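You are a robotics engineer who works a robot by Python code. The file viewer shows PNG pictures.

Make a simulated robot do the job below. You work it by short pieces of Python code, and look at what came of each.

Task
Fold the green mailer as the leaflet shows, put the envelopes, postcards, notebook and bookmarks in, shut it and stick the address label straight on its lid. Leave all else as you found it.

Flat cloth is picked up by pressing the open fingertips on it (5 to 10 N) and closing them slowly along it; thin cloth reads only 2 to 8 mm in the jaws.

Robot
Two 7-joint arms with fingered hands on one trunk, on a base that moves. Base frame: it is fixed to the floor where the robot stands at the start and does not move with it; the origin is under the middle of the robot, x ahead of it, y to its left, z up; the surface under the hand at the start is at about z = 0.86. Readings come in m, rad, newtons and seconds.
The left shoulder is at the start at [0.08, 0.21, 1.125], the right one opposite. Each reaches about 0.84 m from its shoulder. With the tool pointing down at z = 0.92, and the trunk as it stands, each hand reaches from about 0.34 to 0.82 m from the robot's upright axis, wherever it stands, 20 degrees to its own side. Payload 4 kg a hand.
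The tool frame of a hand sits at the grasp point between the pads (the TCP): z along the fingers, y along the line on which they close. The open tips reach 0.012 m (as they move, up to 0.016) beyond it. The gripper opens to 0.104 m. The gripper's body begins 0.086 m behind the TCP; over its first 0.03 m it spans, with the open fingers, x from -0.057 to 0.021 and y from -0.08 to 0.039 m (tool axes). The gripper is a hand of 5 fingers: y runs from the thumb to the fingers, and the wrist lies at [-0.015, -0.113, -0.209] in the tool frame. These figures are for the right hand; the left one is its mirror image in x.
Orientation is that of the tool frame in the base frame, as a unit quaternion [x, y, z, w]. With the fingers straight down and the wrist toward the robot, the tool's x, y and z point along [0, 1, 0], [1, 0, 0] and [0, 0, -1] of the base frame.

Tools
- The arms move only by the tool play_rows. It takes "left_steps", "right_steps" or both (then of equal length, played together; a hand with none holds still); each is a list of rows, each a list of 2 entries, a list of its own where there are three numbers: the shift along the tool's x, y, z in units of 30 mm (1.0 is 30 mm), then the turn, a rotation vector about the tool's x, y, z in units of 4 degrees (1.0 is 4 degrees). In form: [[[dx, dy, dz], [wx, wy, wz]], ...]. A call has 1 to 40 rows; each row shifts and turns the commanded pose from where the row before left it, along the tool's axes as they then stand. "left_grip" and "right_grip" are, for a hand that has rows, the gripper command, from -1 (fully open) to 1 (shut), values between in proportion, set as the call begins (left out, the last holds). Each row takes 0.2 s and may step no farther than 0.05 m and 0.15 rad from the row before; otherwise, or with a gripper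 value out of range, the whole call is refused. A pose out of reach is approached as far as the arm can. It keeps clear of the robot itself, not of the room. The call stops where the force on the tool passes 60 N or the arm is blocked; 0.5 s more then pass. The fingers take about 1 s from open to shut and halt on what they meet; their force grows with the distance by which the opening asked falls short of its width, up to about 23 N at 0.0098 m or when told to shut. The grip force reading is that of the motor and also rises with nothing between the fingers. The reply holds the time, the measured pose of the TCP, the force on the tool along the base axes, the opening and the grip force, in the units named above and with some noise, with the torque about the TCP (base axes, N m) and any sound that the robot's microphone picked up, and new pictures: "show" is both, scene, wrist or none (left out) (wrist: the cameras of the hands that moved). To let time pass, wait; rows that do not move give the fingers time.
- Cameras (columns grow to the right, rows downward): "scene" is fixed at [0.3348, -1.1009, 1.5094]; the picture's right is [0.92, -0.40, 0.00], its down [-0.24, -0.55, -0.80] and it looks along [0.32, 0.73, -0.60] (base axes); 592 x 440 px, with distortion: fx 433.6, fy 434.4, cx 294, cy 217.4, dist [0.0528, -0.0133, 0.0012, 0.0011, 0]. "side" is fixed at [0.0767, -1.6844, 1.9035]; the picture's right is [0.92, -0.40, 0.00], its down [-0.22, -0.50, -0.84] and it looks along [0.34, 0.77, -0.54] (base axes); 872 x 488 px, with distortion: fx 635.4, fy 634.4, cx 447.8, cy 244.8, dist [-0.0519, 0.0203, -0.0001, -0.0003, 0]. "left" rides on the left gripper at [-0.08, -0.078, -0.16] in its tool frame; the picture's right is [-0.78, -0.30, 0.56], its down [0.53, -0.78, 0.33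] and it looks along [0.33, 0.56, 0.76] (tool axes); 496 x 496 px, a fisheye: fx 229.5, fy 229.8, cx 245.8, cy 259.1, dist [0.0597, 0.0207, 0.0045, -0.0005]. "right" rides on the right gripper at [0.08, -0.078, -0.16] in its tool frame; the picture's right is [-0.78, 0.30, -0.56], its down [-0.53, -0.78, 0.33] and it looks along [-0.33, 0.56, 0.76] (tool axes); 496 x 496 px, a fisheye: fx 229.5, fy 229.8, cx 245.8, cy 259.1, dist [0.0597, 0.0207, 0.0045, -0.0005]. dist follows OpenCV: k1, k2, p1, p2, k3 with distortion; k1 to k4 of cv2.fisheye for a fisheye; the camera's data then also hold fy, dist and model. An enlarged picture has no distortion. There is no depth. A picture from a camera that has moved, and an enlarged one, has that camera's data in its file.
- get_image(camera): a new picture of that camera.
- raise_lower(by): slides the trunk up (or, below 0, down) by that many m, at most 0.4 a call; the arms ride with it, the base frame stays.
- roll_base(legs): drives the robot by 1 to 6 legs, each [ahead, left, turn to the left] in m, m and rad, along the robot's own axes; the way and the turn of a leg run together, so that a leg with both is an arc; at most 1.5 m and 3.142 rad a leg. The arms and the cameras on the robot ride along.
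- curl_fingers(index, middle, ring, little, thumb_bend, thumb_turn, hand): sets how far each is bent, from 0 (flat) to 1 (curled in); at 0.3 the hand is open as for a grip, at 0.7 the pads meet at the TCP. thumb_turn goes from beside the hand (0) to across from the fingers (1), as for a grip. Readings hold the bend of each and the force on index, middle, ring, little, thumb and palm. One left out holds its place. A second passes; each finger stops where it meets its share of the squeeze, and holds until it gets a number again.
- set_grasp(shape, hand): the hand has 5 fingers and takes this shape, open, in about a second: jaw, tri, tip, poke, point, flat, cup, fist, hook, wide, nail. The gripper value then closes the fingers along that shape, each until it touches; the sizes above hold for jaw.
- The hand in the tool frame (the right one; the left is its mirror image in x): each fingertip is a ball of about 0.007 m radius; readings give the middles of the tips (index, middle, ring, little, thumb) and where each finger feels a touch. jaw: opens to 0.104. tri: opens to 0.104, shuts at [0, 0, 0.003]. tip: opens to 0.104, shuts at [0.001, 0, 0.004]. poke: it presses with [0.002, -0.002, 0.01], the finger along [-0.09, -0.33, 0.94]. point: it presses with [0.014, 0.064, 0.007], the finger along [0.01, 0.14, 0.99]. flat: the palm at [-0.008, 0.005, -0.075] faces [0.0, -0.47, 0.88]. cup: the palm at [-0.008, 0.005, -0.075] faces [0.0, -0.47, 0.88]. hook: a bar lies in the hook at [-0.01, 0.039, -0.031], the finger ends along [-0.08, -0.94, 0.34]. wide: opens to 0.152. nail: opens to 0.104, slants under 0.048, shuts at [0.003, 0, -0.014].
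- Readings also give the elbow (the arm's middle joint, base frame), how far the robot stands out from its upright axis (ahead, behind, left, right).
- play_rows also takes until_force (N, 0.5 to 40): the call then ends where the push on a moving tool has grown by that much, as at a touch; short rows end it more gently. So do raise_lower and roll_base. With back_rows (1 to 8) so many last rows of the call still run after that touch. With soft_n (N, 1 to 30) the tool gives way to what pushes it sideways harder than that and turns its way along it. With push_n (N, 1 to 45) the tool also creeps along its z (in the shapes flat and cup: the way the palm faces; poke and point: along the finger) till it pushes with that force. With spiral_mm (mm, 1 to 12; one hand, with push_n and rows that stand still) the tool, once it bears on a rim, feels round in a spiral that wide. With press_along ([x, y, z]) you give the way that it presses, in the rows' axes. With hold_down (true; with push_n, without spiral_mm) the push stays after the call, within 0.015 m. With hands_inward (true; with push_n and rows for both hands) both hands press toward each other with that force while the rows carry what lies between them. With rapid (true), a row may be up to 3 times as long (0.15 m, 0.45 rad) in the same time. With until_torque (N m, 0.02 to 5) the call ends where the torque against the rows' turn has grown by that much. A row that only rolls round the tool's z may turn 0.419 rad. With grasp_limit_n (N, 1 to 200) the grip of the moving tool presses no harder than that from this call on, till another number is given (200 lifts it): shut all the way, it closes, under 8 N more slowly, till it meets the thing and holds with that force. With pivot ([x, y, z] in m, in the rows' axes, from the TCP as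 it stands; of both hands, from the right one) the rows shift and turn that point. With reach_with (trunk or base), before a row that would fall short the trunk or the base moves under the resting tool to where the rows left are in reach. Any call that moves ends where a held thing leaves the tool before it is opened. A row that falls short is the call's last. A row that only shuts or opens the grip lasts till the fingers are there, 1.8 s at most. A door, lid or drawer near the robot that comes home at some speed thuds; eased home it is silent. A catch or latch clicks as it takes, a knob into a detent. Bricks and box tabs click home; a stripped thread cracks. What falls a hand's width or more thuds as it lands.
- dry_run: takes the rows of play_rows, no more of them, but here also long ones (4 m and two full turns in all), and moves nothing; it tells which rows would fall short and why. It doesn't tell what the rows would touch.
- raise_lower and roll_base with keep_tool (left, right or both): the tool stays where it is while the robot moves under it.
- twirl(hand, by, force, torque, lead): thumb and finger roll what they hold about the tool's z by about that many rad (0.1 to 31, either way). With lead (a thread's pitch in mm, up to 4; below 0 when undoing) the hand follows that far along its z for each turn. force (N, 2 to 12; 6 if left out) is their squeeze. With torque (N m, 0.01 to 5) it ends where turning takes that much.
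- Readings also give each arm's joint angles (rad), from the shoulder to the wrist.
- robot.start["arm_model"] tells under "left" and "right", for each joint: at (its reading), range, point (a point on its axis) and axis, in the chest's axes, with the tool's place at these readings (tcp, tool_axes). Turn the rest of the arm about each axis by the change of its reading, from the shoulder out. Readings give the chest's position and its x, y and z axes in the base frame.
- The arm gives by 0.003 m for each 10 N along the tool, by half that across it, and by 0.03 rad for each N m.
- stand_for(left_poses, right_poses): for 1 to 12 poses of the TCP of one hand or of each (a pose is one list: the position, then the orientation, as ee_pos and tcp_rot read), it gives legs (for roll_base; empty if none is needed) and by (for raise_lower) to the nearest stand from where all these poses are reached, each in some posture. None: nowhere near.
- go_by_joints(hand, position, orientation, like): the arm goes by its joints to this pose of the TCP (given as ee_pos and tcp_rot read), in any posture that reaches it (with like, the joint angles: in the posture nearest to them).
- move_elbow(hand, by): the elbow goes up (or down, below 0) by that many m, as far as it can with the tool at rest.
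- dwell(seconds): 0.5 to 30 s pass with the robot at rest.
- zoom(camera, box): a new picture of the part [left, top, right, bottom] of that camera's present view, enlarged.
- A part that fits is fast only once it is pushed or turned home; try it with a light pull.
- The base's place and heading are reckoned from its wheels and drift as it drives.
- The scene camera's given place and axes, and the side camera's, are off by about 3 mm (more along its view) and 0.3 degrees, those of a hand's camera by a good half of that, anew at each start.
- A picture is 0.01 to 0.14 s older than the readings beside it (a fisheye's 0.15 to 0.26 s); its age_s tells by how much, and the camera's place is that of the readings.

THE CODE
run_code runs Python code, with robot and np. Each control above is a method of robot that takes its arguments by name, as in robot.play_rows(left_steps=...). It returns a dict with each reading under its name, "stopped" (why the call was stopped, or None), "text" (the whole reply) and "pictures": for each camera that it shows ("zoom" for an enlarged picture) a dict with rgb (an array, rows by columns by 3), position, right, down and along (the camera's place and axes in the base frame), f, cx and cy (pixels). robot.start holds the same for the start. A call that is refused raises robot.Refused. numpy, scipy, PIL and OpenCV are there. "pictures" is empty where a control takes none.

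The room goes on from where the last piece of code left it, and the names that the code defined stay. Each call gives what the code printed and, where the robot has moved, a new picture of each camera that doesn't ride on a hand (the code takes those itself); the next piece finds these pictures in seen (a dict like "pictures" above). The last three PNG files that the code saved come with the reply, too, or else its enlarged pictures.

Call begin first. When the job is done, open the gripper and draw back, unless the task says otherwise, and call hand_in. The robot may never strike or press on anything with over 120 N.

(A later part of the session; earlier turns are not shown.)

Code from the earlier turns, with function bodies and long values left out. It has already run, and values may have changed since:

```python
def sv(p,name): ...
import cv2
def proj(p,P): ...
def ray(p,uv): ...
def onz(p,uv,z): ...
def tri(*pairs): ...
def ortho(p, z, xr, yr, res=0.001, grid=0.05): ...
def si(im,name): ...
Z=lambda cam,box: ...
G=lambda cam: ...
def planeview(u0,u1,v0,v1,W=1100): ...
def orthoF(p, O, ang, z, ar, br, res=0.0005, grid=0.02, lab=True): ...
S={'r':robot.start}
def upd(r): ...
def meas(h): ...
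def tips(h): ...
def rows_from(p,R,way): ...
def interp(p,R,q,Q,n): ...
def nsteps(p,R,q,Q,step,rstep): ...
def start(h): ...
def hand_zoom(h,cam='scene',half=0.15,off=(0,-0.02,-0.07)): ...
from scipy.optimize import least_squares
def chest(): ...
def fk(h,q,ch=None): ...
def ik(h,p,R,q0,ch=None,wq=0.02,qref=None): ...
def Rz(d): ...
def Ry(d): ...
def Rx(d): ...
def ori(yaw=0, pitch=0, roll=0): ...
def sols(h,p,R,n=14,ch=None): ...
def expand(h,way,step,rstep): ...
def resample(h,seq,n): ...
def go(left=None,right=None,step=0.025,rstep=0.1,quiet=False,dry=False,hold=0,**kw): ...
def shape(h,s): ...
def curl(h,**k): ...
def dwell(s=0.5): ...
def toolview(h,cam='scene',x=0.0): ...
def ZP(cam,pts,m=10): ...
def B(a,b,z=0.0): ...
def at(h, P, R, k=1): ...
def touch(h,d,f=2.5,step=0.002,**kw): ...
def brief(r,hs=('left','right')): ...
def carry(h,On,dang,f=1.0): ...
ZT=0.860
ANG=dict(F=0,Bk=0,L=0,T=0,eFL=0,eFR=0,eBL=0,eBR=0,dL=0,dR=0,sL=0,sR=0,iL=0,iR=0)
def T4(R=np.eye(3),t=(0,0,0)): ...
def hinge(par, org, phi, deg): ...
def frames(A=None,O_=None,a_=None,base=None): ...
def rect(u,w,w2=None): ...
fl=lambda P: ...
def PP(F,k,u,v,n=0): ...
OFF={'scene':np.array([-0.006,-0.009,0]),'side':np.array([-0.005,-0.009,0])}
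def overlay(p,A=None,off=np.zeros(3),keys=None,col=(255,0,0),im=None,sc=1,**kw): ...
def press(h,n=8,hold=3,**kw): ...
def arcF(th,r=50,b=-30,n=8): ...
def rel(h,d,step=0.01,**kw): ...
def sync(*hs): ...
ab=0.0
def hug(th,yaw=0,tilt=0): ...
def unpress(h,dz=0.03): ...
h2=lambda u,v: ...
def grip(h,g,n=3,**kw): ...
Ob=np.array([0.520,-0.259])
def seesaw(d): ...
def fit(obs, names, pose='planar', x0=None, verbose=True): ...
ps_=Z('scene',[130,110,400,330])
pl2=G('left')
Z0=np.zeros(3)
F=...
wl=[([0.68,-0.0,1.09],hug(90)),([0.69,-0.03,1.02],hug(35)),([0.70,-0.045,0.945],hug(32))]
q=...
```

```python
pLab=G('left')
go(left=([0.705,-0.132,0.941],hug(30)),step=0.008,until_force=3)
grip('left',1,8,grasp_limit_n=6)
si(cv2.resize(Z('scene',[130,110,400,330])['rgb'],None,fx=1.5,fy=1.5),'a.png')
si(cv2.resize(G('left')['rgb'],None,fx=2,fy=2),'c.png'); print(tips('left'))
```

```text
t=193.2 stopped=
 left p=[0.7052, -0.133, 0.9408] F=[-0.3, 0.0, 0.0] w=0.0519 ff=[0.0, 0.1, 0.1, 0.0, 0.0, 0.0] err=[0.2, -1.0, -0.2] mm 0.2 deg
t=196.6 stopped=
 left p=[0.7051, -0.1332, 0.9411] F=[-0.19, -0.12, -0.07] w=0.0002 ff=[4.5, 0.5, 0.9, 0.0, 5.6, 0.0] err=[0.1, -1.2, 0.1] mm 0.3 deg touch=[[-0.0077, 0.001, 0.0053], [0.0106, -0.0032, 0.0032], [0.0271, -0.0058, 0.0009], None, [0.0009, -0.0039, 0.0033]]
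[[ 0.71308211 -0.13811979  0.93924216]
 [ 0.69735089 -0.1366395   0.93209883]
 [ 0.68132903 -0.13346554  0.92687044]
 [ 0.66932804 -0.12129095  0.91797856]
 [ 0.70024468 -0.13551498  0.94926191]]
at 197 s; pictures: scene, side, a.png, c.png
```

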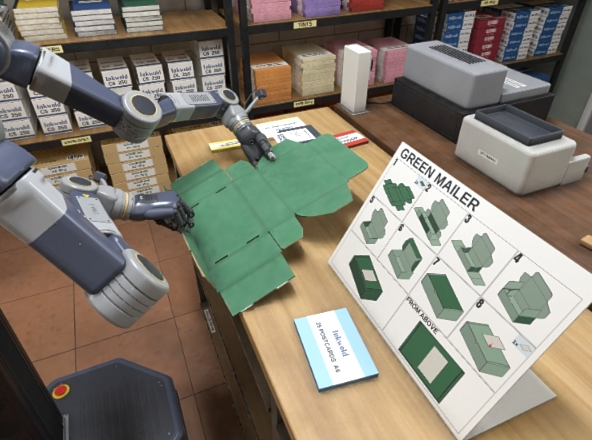

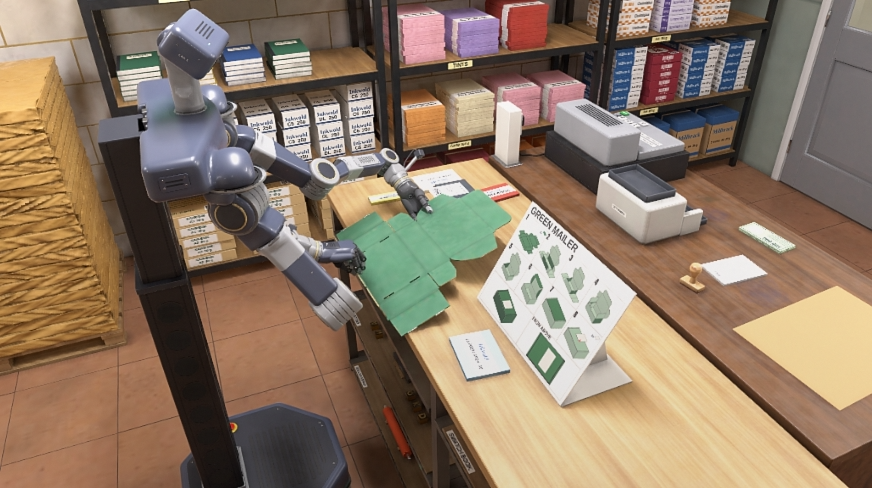

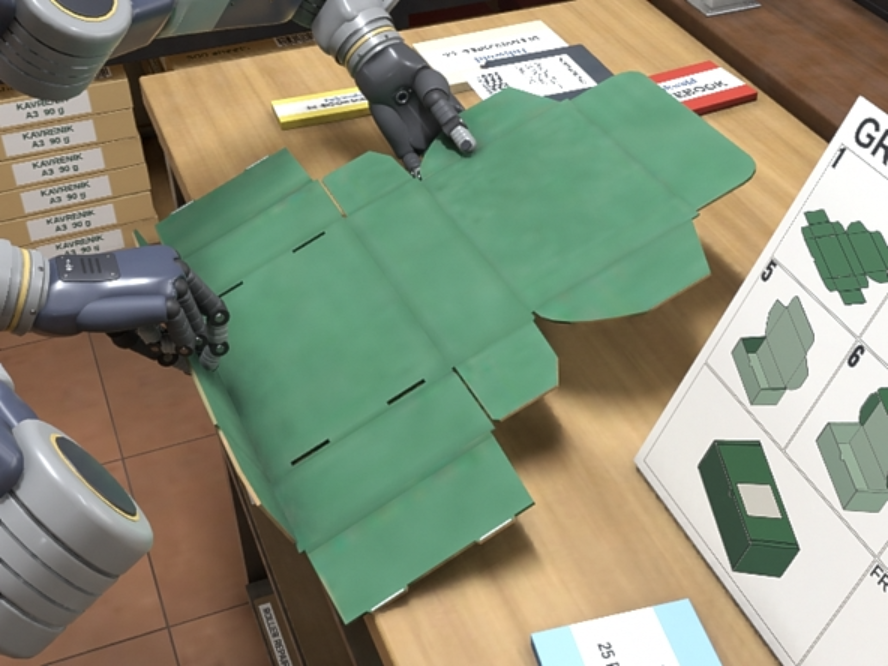

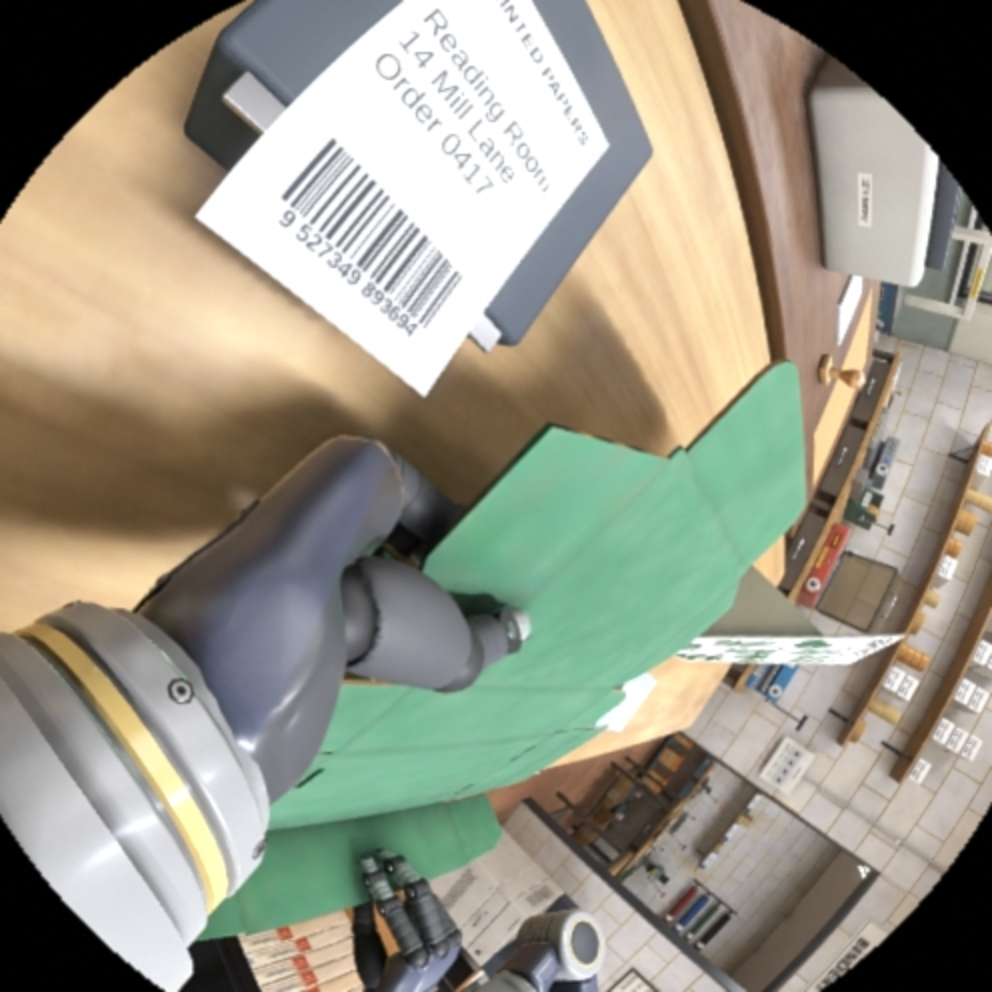

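```python
Ob=np.array([0.519,-0.2573]); ab=2.3
grip('right',0.0,4,grasp_limit_n=200)
p,R=start('right')
go(right=(p-0.07*R[:,2],R),step=0.015,quiet=True)
go(right=([0.45,-0.30,1.02],ori(20,5)),quiet=True)
shape('right','jaw'); 
RR=ori(85,2)
go(right=(B(-8,-10,100),RR),dry=True)
go(right=(B(-8,-10,100),RR),hold=1)
si(cv2.resize(Z('scene',[130,110,400,330])['rgb'],None,fx=1.5,fy=1.5),'a.png')
si(cv2.resize(G('right')['rgb'],None,fx=2,fy=2),'c.png'); brief(S['r'])
```

```text
t=198.8 stopped=
 right p=[0.4264, -0.2611, 0.89] F=[-0.41, 0.12, 0.73] w=0.0517 ff=[0.1, 0.0, 0.0, 0.0, 0.0, 0.0] err=[0.0, -0.4, 0.1] mm 0.1 deg
every row is in reach
right fingertips at the last pose, as now bent (base frame): [[0.511, -0.21, 0.959], [0.528, -0.21, 0.958], [0.544, -0.218, 0.96], [0.559, -0.224, 0.977], [0.507, -0.327, 0.956]]
t=206.1 stopped=
 right p=[0.5118, -0.2682, 0.9609] F=[-0.1, 0.5, 0.2] w=0.0980 ff=[0.0, 0.1, 0.0, 0.1, 0.0, 0.1] err=[0.4, -0.6, 0.9] mm 0.2 deg
t=206.1 stopped=
 left p=[0.7053, -0.1332, 0.9409] F=[-0.1, 0.4, 0.1] w=0.0002 ff=[5.2, 0.3, 1.0, 0.1, 6.2, 0.0] err=[0.3, -1.2, -0.1] mm 0.2 deg touch=[[-0.0082, 0.0, 0.0054], [0.0098, -0.0028, 0.003], [0.027, -0.0063, 0.0001], None, [0.0021, -0.0037, 0.0029]]
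 right p=[0.5118, -0.2682, 0.9609] F=[-0.1, 0.5, 0.2] w=0.0980 ff=[0.0, 0.1, 0.0, 0.1, 0.0, 0.1] err=[0.4, -0.6, 0.9] mm 0.2 deg
at 206 s; pictures: scene, side, a.png, c.png
```

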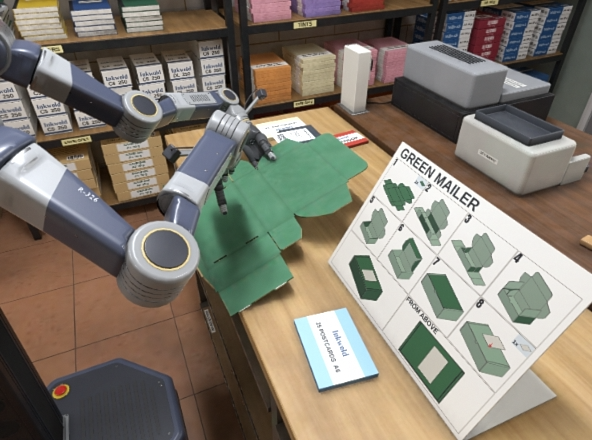

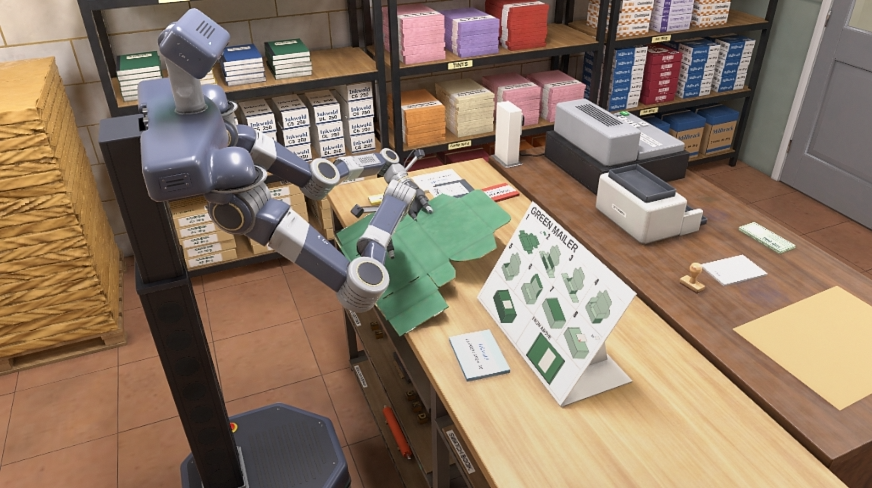

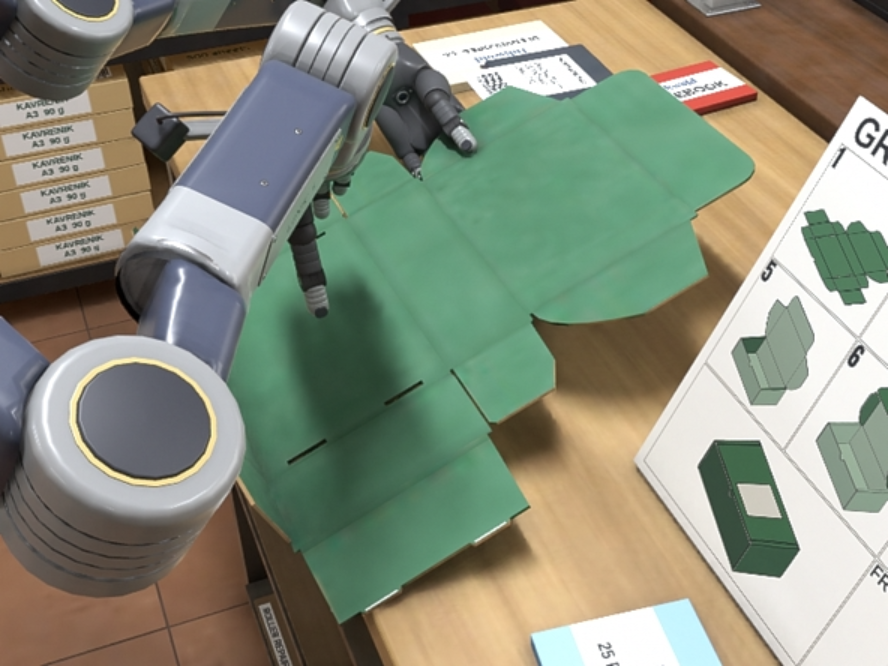

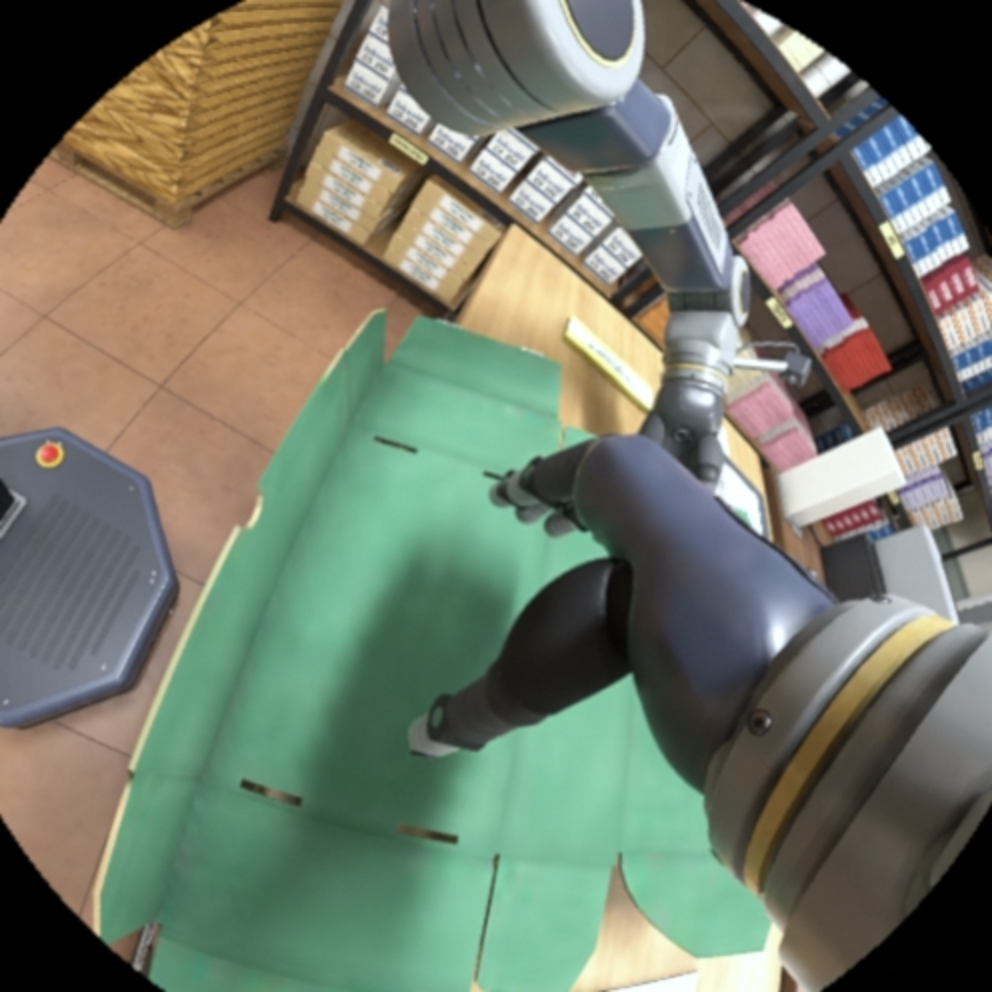

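```python
go(right=(B(-8,-10,42),RR),step=0.015,quiet=True)
p,R=start('left')
go(right=(B(-8,-10,15),RR),left=(p+[-0.014,0,0],hug(36)),step=0.003,hold=2)
press('right',20,hold=5,hold_down=True); brief(S['r'],['left'])
ps_=Z('scene',[130,110,400,330]); si(overlay(ps_,dict(Bk=35,L=10),off=OFF['scene'],sc=1.5),'a.png')
pr2=G('right'); si(overlay(pr2,dict(Bk=35,L=10),sc=2),'c.png')
```

```text
t=210.1 stopped=
 left p=[0.6915, -0.1313, 0.939] F=[4.07, 2.21, -0.1] w=0.0002 ff=[4.0, 1.3, 4.4, 0.0, 6.0, 0.1] err=[0.5, 0.7, -2.0] mm 0.3 deg touch=[[-0.0062, -0.0002, 0.0047], [0.0105, -0.0019, 0.0026], [0.0279, -0.0031, 0.0006], None, [-0.0001, -0.0041, 0.0029]]
 right p=[0.5115, -0.269, 0.8799] F=[-2.5, -1.84, 9.49] w=0.0975 ff=[0.0, 8.8, 0.1, 0.1, 0.8, 0.1] err=[0.1, -1.4, 4.9] mm 1.2 deg touch=[None, [-0.0151, 0.0617, 0.011], None, None, [-0.0006, -0.0598, 0.0086]]
t=211.5 stopped=
 right p=[0.5131, -0.2691, 0.8748] F=[-2.42, -2.87, 14.52] w=0.0946 ff=[0.0, 10.3, 0.0, 0.1, 7.6, 0.1] touch=[None, [-0.0168, 0.0631, 0.011], None, None, [-0.0038, -0.0643, 0.0067]]
 right_still pressing with: 20
t=211.5 stopped=
 left p=[0.6882, -0.1327, 0.9393] F=[1.07, 1.75, 0.05] w=0.0002 ff=[2.1, 1.6, 5.5, 1.3, 6.0, 0.0] err=[-2.8, -0.7, -1.7] mm 0.3 deg touch=[[-0.0065, -0.0014, 0.0046], [0.0106, -0.0012, 0.0038], [0.028, -0.0002, 0.0021], [0.0429, -0.002, -0.0109], [0.0016, -0.0055, 0.0036]]
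 right_still pressing with: 20
at 212 s; pictures: scene, side, a.png, c.png
```

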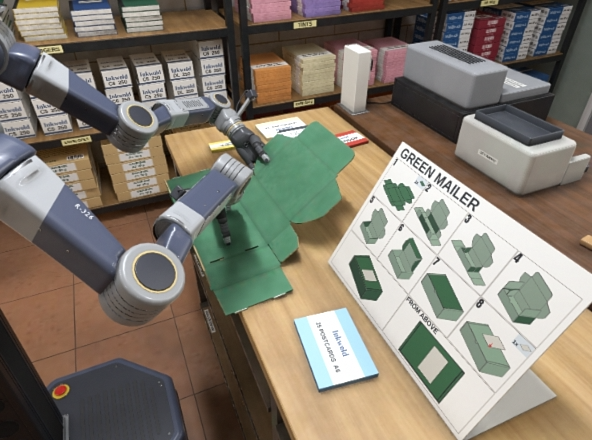

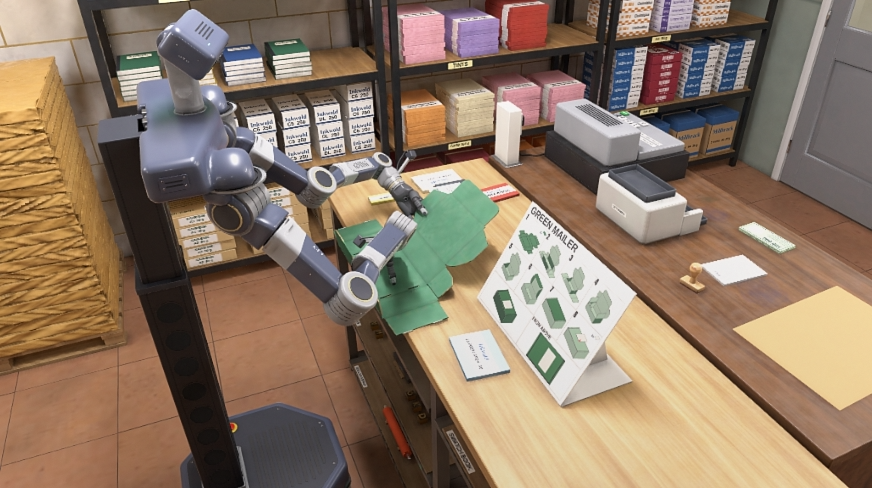

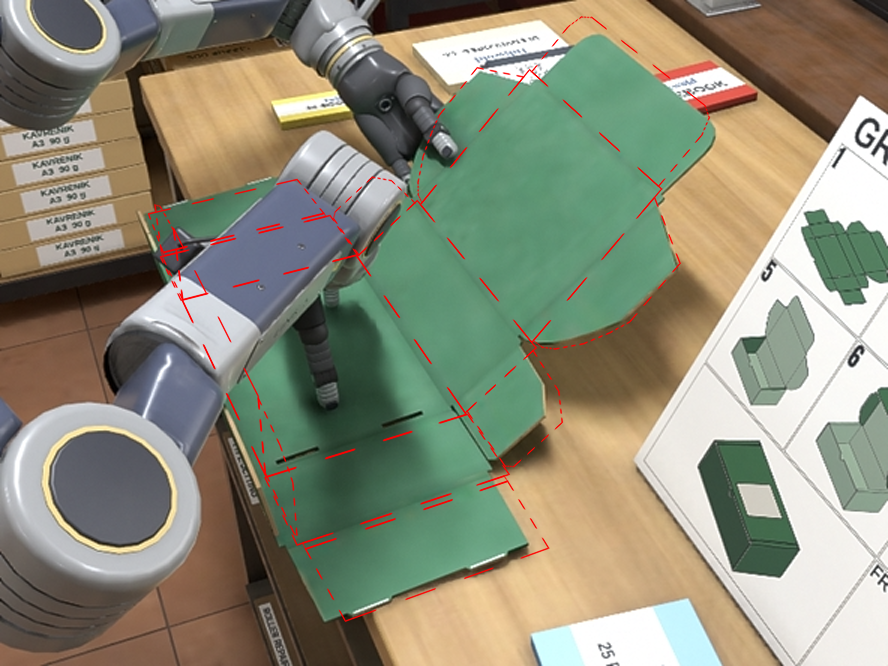

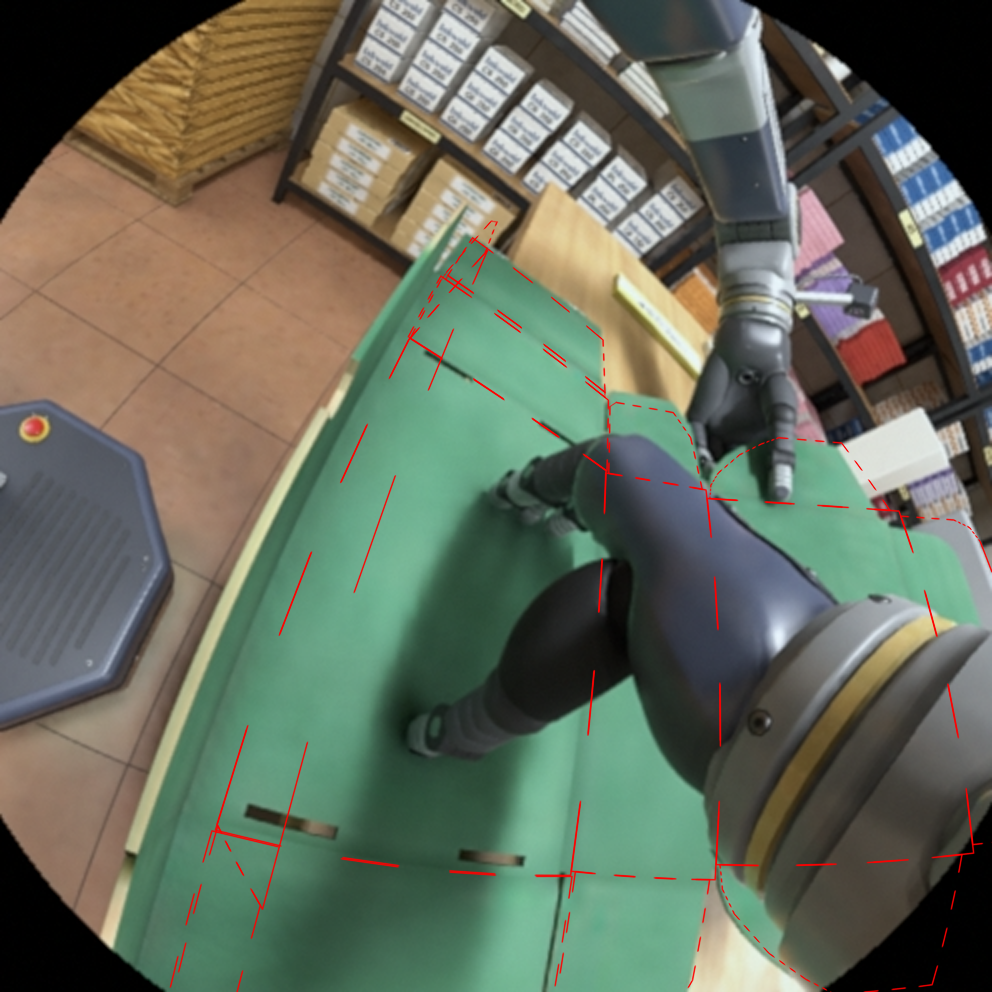

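```python
ANG.update(Bk=35,L=5)
x,F=fit([(ps_,1.5,OFF['scene'],[('L',0,-111.5,528,340),('L',151,-111.5,660,203),('L',151,111.5,530,84),('iR',71,72,527,544),('iR',71,-72,325,621)]),
 (pr2,2,Z0,[('base',-57,-115,248,811),('base',-25,-115,336,832),('base',25,-115,459,856),('base',57,-115,524,861),('base',-57,115,426,351),('base',-25,115,472,379),('base',25,115,541,424),('F',72,119,131,853),('F',72,-119,353,360),('L',0,-111.5,718,850),('L',0,111.5,708,488)])],['F','Bk','L'],'full')
brief(dwell(0.5))
```

```text
pose [ 5.086e+02 -2.587e+02  3.200e+00  8.513e+02  2.520e+01 -6.000e-01] {'F': 97.1, 'Bk': -8.9, 'L': 20.6} res [ -5.7  -0.5   6.   -4.5   2.   -2.4   1.3 -15.1  24.2  40.5   6.9   0.5
  -2.9   1.7   0.5   3.3  13.8   8.  -26.1  42.1 -21.3  25.7 -10.7   0.5
   4.5 -25.6  33.8 -75.   -2.   13.6  -6.6   1.2]
t=214.4 stopped=
 left p=[0.6881, -0.1329, 0.9396] F=[-2.07, 0.2, -0.52] w=0.0002 ff=[1.7, 1.6, 5.4, 1.2, 5.9, 0.0] err=[-2.9, -0.9, -1.4] mm 0.2 deg touch=[[-0.006, -0.0014, 0.0051], [0.0111, -0.0009, 0.0043], [0.0294, -0.0015, 0.0026], [0.0435, -0.0017, -0.0115], [0.0011, -0.0041, 0.0035]]
 right p=[0.5136, -0.2689, 0.8743] F=[-0.8, -2.84, 19.6] w=0.0955 ff=[0.0, 9.6, 0.1, 0.1, 9.8, 0.0] touch=[None, [-0.0148, 0.0617, 0.0106], None, None, [-0.0011, -0.0647, 0.0069]]
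 right_still pressing with: 20
at 214 s; pictures: scene, side
```

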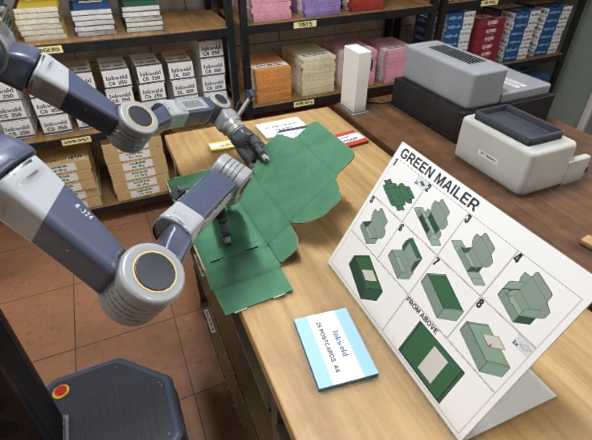

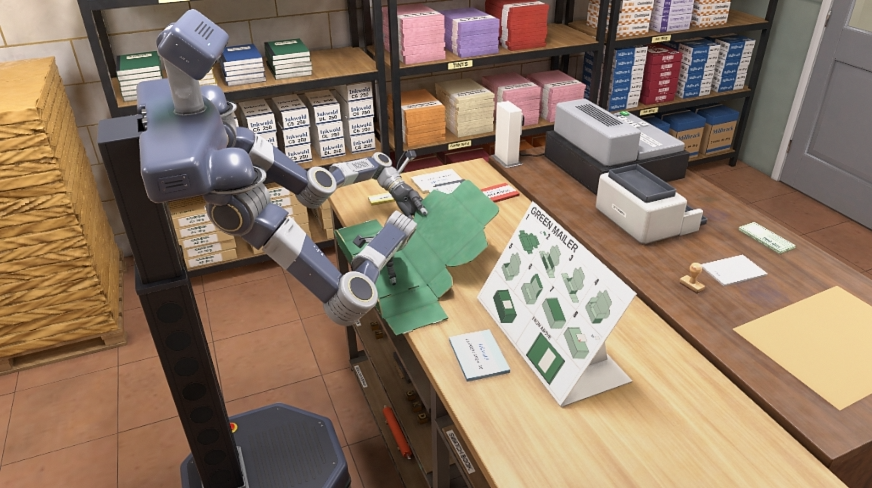

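```python
x,F=fit([(ps_,1.5,OFF['scene'],[('L',0,-111.5,528,340),('L',151,-111.5,660,203),('L',151,111.5,530,84),('iR',71,72,527,544),('iR',71,-72,325,621)]),
 (pr2,2,Z0,[('base',-57,-115,248,811),('base',-25,-115,336,832),('base',25,-115,459,856),('base',57,-115,524,861),('base',-57,115,426,351),('base',-25,115,472,379),('base',25,115,541,424),('F',72,119,131,853),('F',72,-10,353,360),('L',0,-111.5,718,850),('L',0,111.5,708,488)])],['F','Bk','L'],'full')
```

```text
pose [ 5.075e+02 -2.549e+02  1.800e+00  8.633e+02  3.100e+00 -3.000e-01] {'F': 84.9, 'Bk': 27.9, 'L': 6.2} res [-10.1   0.4   2.9  -2.6   3.5  -3.    1.1  -0.9  -2.5   2.6   0.9  -1.5
   3.8  -0.1   4.2  -3.8   4.5  -2.7  -2.7  -0.1  -1.1   0.2  -1.6  -2.5
   0.2   1.   -0.8  -0.3  -5.8  12.1  -5.    0.6]
at 214 s; pictures: none, as the robot has not moved
```

```python
Ob=np.array([0.508,-0.256]); ab=1.8; ANG.update(F=86,Bk=30,L=6)
def rot_about(h,piv,Rw):
    p,R=start(h); return (np.array(piv)+Rw@(p-np.array(piv)),Rw@R)
# loosen the left pinch, fingers staying under the lid
p,R=start('left')
go(left=(p-0.012*R[:,1],R),left_grip=0.4,grasp_limit_n=200,step=0.004,hold=3)
sync('right'); tp=tips('right'); piv=(tp[0]+tp[4])/2
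p,R=meas('right'); seq=[rot_about('right',piv,Ry(-d)) for d in np.arange(2.5,25.1,2.5)]
for i in range(0,10,5):
    p,R=meas('right') if i==0 else seq[i-1]
    mid=seq[i+2][1]
    r=upd(robot.play_rows(right_steps=rows_from(p,R,seq[i:i+5]),push_n=18,press_along=(mid.T@[0,0,-1]).tolist(),hold_down=True)); brief(r)
R=meas('right')[1]
press('right',20,hold=3,hold_down=True,press_along=(R.T@[0,0,-1]).tolist()); print(tips('right'),tips('left'))
pr2=G('right'); si(overlay(pr2,sc=2),'c.png')
```

```text
t=218.4 stopped=
 left p=[0.6827, -0.1333, 0.9497] F=[1.58, 0.39, -0.75] w=0.0336 ff=[1.1, 0.5, 0.4, 0.0, 0.0, 0.1] err=[-1.2, -1.3, -1.0] mm 0.3 deg touch=[[-0.0057, 0.016, 0.0041], [0.0115, 0.0166, 0.0037], [0.0276, 0.0168, -0.0002], None, None]
 right_still pressing with: 20
t=219.9 stopped=
 left p=[0.6824, -0.1328, 0.9499] F=[1.0, 0.0, -1.0] w=0.0319 ff=[0.7, 0.6, 0.2, 0.0, 0.1, 0.0] err=[-1.5, -0.8, -0.8] mm 0.3 deg touch=[[-0.0054, 0.0166, 0.0041], [0.0118, 0.0175, 0.005], None, None, None]
 right p=[0.5119, -0.2666, 0.8721] F=[-4.8, 1.0, 18.6] w=0.0951 ff=[0.3, 0.9, 0.0, 0.0, 16.4, 0.1] touch=[[0.0065, 0.0566, 0.0089], [-0.0064, 0.0592, 0.0135], None, None, [0.0031, -0.0677, 0.0076]]
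 right_still pressing with: 18
t=221.5 stopped=
 left p=[0.6828, -0.1324, 0.9507] F=[1.4, 0.4, -2.0] w=0.0329 ff=[0.5, 1.0, 0.4, 0.1, 0.0, 0.0] err=[-1.1, -0.4, -0.0] mm 0.3 deg touch=[None, [0.0116, 0.0174, 0.0047], [0.028, 0.017, 0.0014], None, None]
 right p=[0.5094, -0.2686, 0.8728] F=[-7.4, 2.2, 18.3] w=0.0949 ff=[0.1, 0.0, 0.0, 0.0, 18.1, 0.0] touch=[None, None, None, None, [0.002, -0.0668, 0.0068]]
 right_still pressing with: 18
t=222.6 stopped=
 right p=[0.5095, -0.2685, 0.8725] F=[-6.25, 1.84, 19.74] w=0.0938 ff=[0.1, 0.1, 0.0, 0.1, 20.2, 0.0] touch=[None, None, None, None, [0.0021, -0.0673, 0.0069]]
 right_still pressing with: 20
[[ 0.50987266 -0.20974734  0.86927576]
 [ 0.52646364 -0.21110378  0.87665679]
 [ 0.53962472 -0.2118252   0.88738784]
 [ 0.54411096 -0.21569112  0.910472  ]
 [ 0.50573611 -0.3280711   0.87077149]] [[ 0.70179297 -0.13571864  0.93490954]
 [ 0.68765937 -0.13719514  0.9245862 ]
 [ 0.67406562 -0.13257263  0.91489587]
 [ 0.66328359 -0.12025393  0.90525755]
 [ 0.66952569 -0.13549036  0.96970697]]
at 223 s; pictures: scene, side, c.png
```

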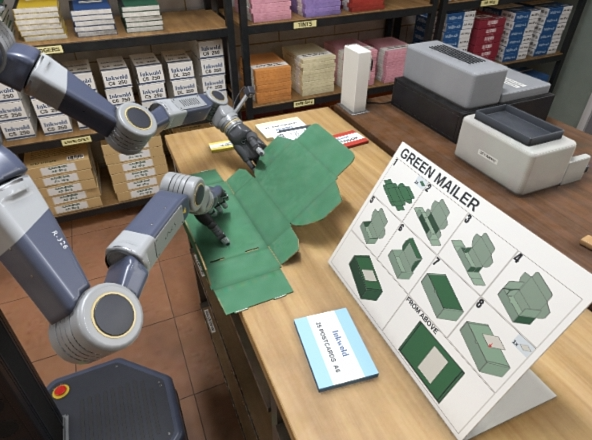

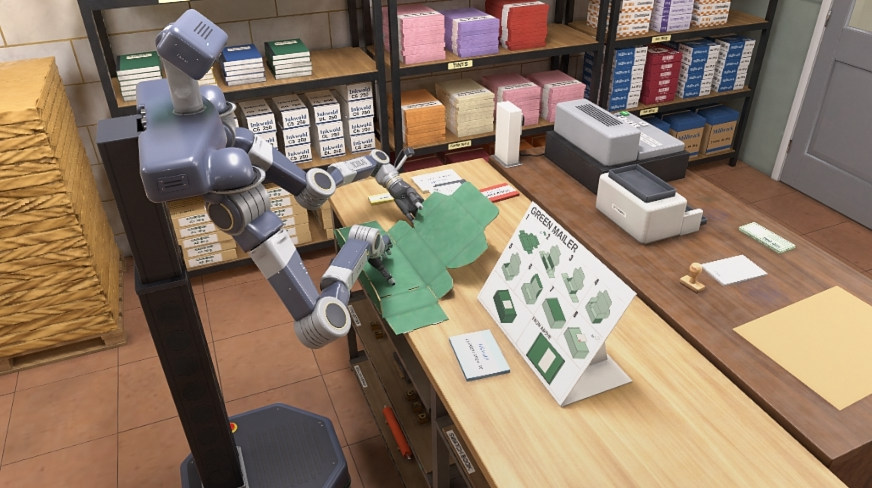

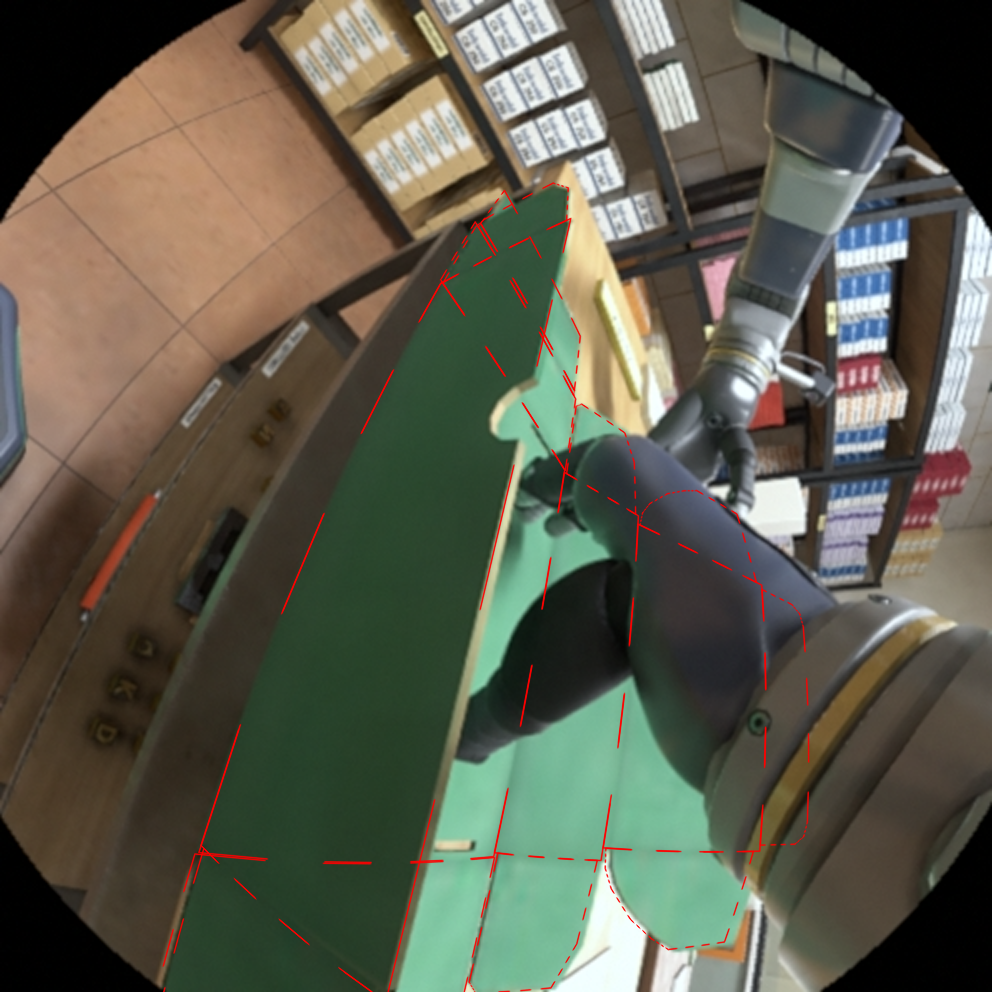

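```python
sync('right'); tp=tips('right'); p,R=meas('right')
seq=[rot_about('right',tp[4],Rx(-d)) for d in (0.7,1.4,2.0,2.0,2.0)]
r=upd(robot.play_rows(right_steps=rows_from(p,R,seq),push_n=22,press_along=(R.T@[0,0,-1]).tolist(),hold_down=True)); brief(r,['right'])
tL=np.array(S['r']['left_fingertips'][0])
def lidpose(th,fl=10,u=58,b=118,n=9,ex=4):
    F=frames(dict(Bk=th,L=fl)); R=Rz(ab)@hug(th+fl+ex)
    return at('left',PP(F,'L',u,b,-n),R,tL)
print(lidpose(30,6)[0],start('left')[0])
go(left=[lidpose(t) for t in (40,50,60,70,80,90,98)],dry=True)
go(left=[lidpose(t) for t in (40,50,60,70)],step=0.007,hold=2); brief(S['r'],['right'])
pr2=G('right'); si(overlay(pr2,dict(Bk=70,L=10),sc=2),'c.png')
```

```text
t=226.2 stopped=
 right p=[0.5088, -0.2684, 0.8709] F=[-5.42, 0.95, 22.07] w=0.0952 ff=[4.1, 0.0, 0.1, 0.1, 17.7, 0.0] touch=[[0.0082, 0.0607, 0.0068], None, None, None, [0.0024, -0.0667, 0.0072]]
 right_still pressing with: 22
[ 0.67669208 -0.12793806  0.93805506] [ 0.68394658 -0.132       0.9507082 ]
every row is in reach
left fingertips at the last pose, as now bent (base frame): [[0.561, -0.137, 0.99], [0.568, -0.134, 0.974], [0.575, -0.131, 0.959], [0.581, -0.119, 0.946], [0.521, -0.136, 0.967]]
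t=230.1 stopped=
 left p=[0.6002, -0.131, 0.9803] F=[1.56, -0.49, -1.0] w=0.0320 ff=[2.0, 0.0, 0.1, 0.1, 0.0, 0.0] err=[-1.3, -0.7, -0.3] mm 0.1 deg touch=[[-0.0067, 0.0175, 0.0044], None, None, None, None]
 right_still pressing with: 22
t=230.1 stopped=
 right p=[0.5092, -0.2671, 0.872] F=[-3.9, 1.53, 22.69] w=0.0935 ff=[8.6, 0.1, 0.0, 0.0, 14.1, 0.1] touch=[[0.0093, 0.0616, 0.0088], None, None, None, [0.0028, -0.0682, 0.0064]]
 right_still pressing with: 22
at 230 s; pictures: scene, side, c.png
```

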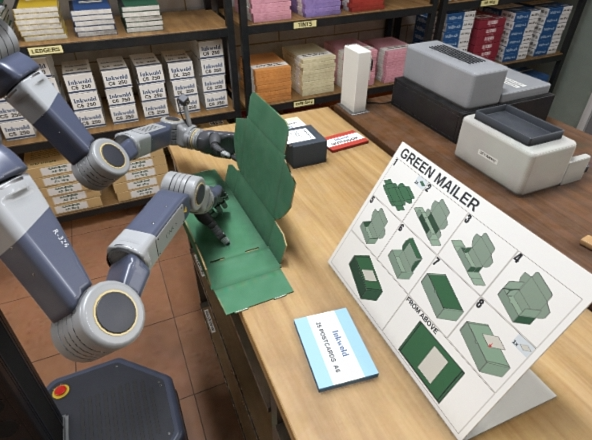

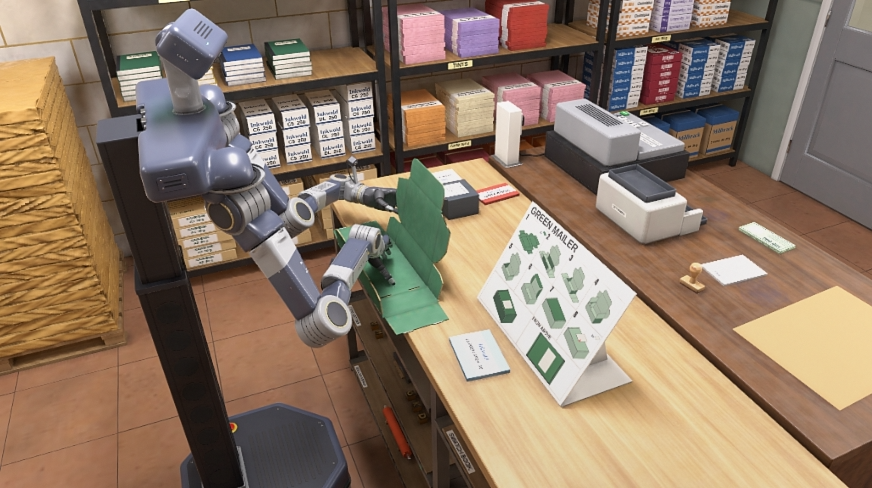

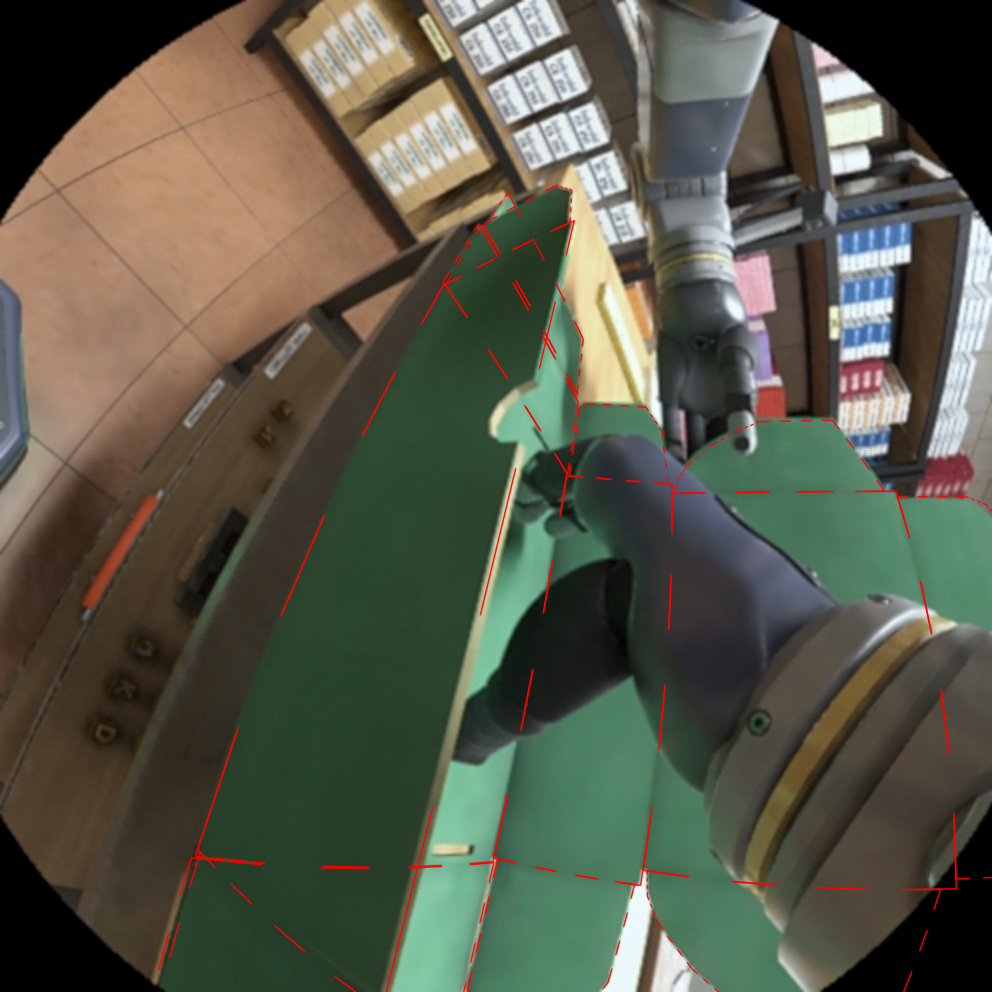

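```python
def lidpose(th,fl=10,u=58,b=118,n=9,ex=4,mx=106):
    F=frames(dict(Bk=th,L=fl)); R=Rz(ab)@hug(min(mx,th+fl+ex))
    return at('left',PP(F,'L',u,b,-n),R,tL)
go(left=[lidpose(t) for t in (80,90,100)],step=0.007,hold=4,until_force=6); brief(S['r'],['right'])
pr2=G('right'); si(overlay(pr2,dict(Bk=103,L=10),sc=2),'c.png')
si(overlay(Z('scene',[110,80,380,330]),dict(Bk=103,L=10),off=OFF['scene'],sc=1.5),'a.png')
go(left=[lidpose(t,f) for t,f in ((90,8),(80,5),(70,2),(58,0))],step=0.007,hold=2)
si(overlay(Z('scene',[110,80,380,330]),dict(Bk=60,L=0),off=OFF['scene'],sc=1.5),'b.png')
```

```text
t=236.3 stopped=
 left p=[0.5343, -0.1322, 0.9784] F=[1.5, -0.19, -0.09] w=0.0326 ff=[0.3, 0.6, 0.6, 0.0, 0.0, 0.0] err=[-2.8, 0.1, 1.3] mm 0.1 deg touch=[[-0.0054, 0.017, 0.004], [0.0113, 0.0167, 0.0039], [0.0272, 0.0191, 0.0002], None, None]
 right_still pressing with: 22
t=236.3 stopped=
 right p=[0.5092, -0.2671, 0.8721] F=[-3.96, 1.62, 22.95] w=0.0937 ff=[8.5, 0.1, 0.0, 0.0, 14.3, 0.0] touch=[[0.0098, 0.0612, 0.0082], None, None, None, [0.0026, -0.0698, 0.007]]
 right_still pressing with: 22
t=241.9 stopped=
 left p=[0.6331, -0.1293, 0.9724] F=[-0.09, 0.04, -0.04] w=0.0338 ff=[0.0, 0.0, 0.0, 0.0, 0.0, 0.0] err=[-1.6, -0.0, 0.1] mm 0.3 deg
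 right_still pressing with: 22
at 242 s; pictures: scene, side, c.png, a.png, b.png
```

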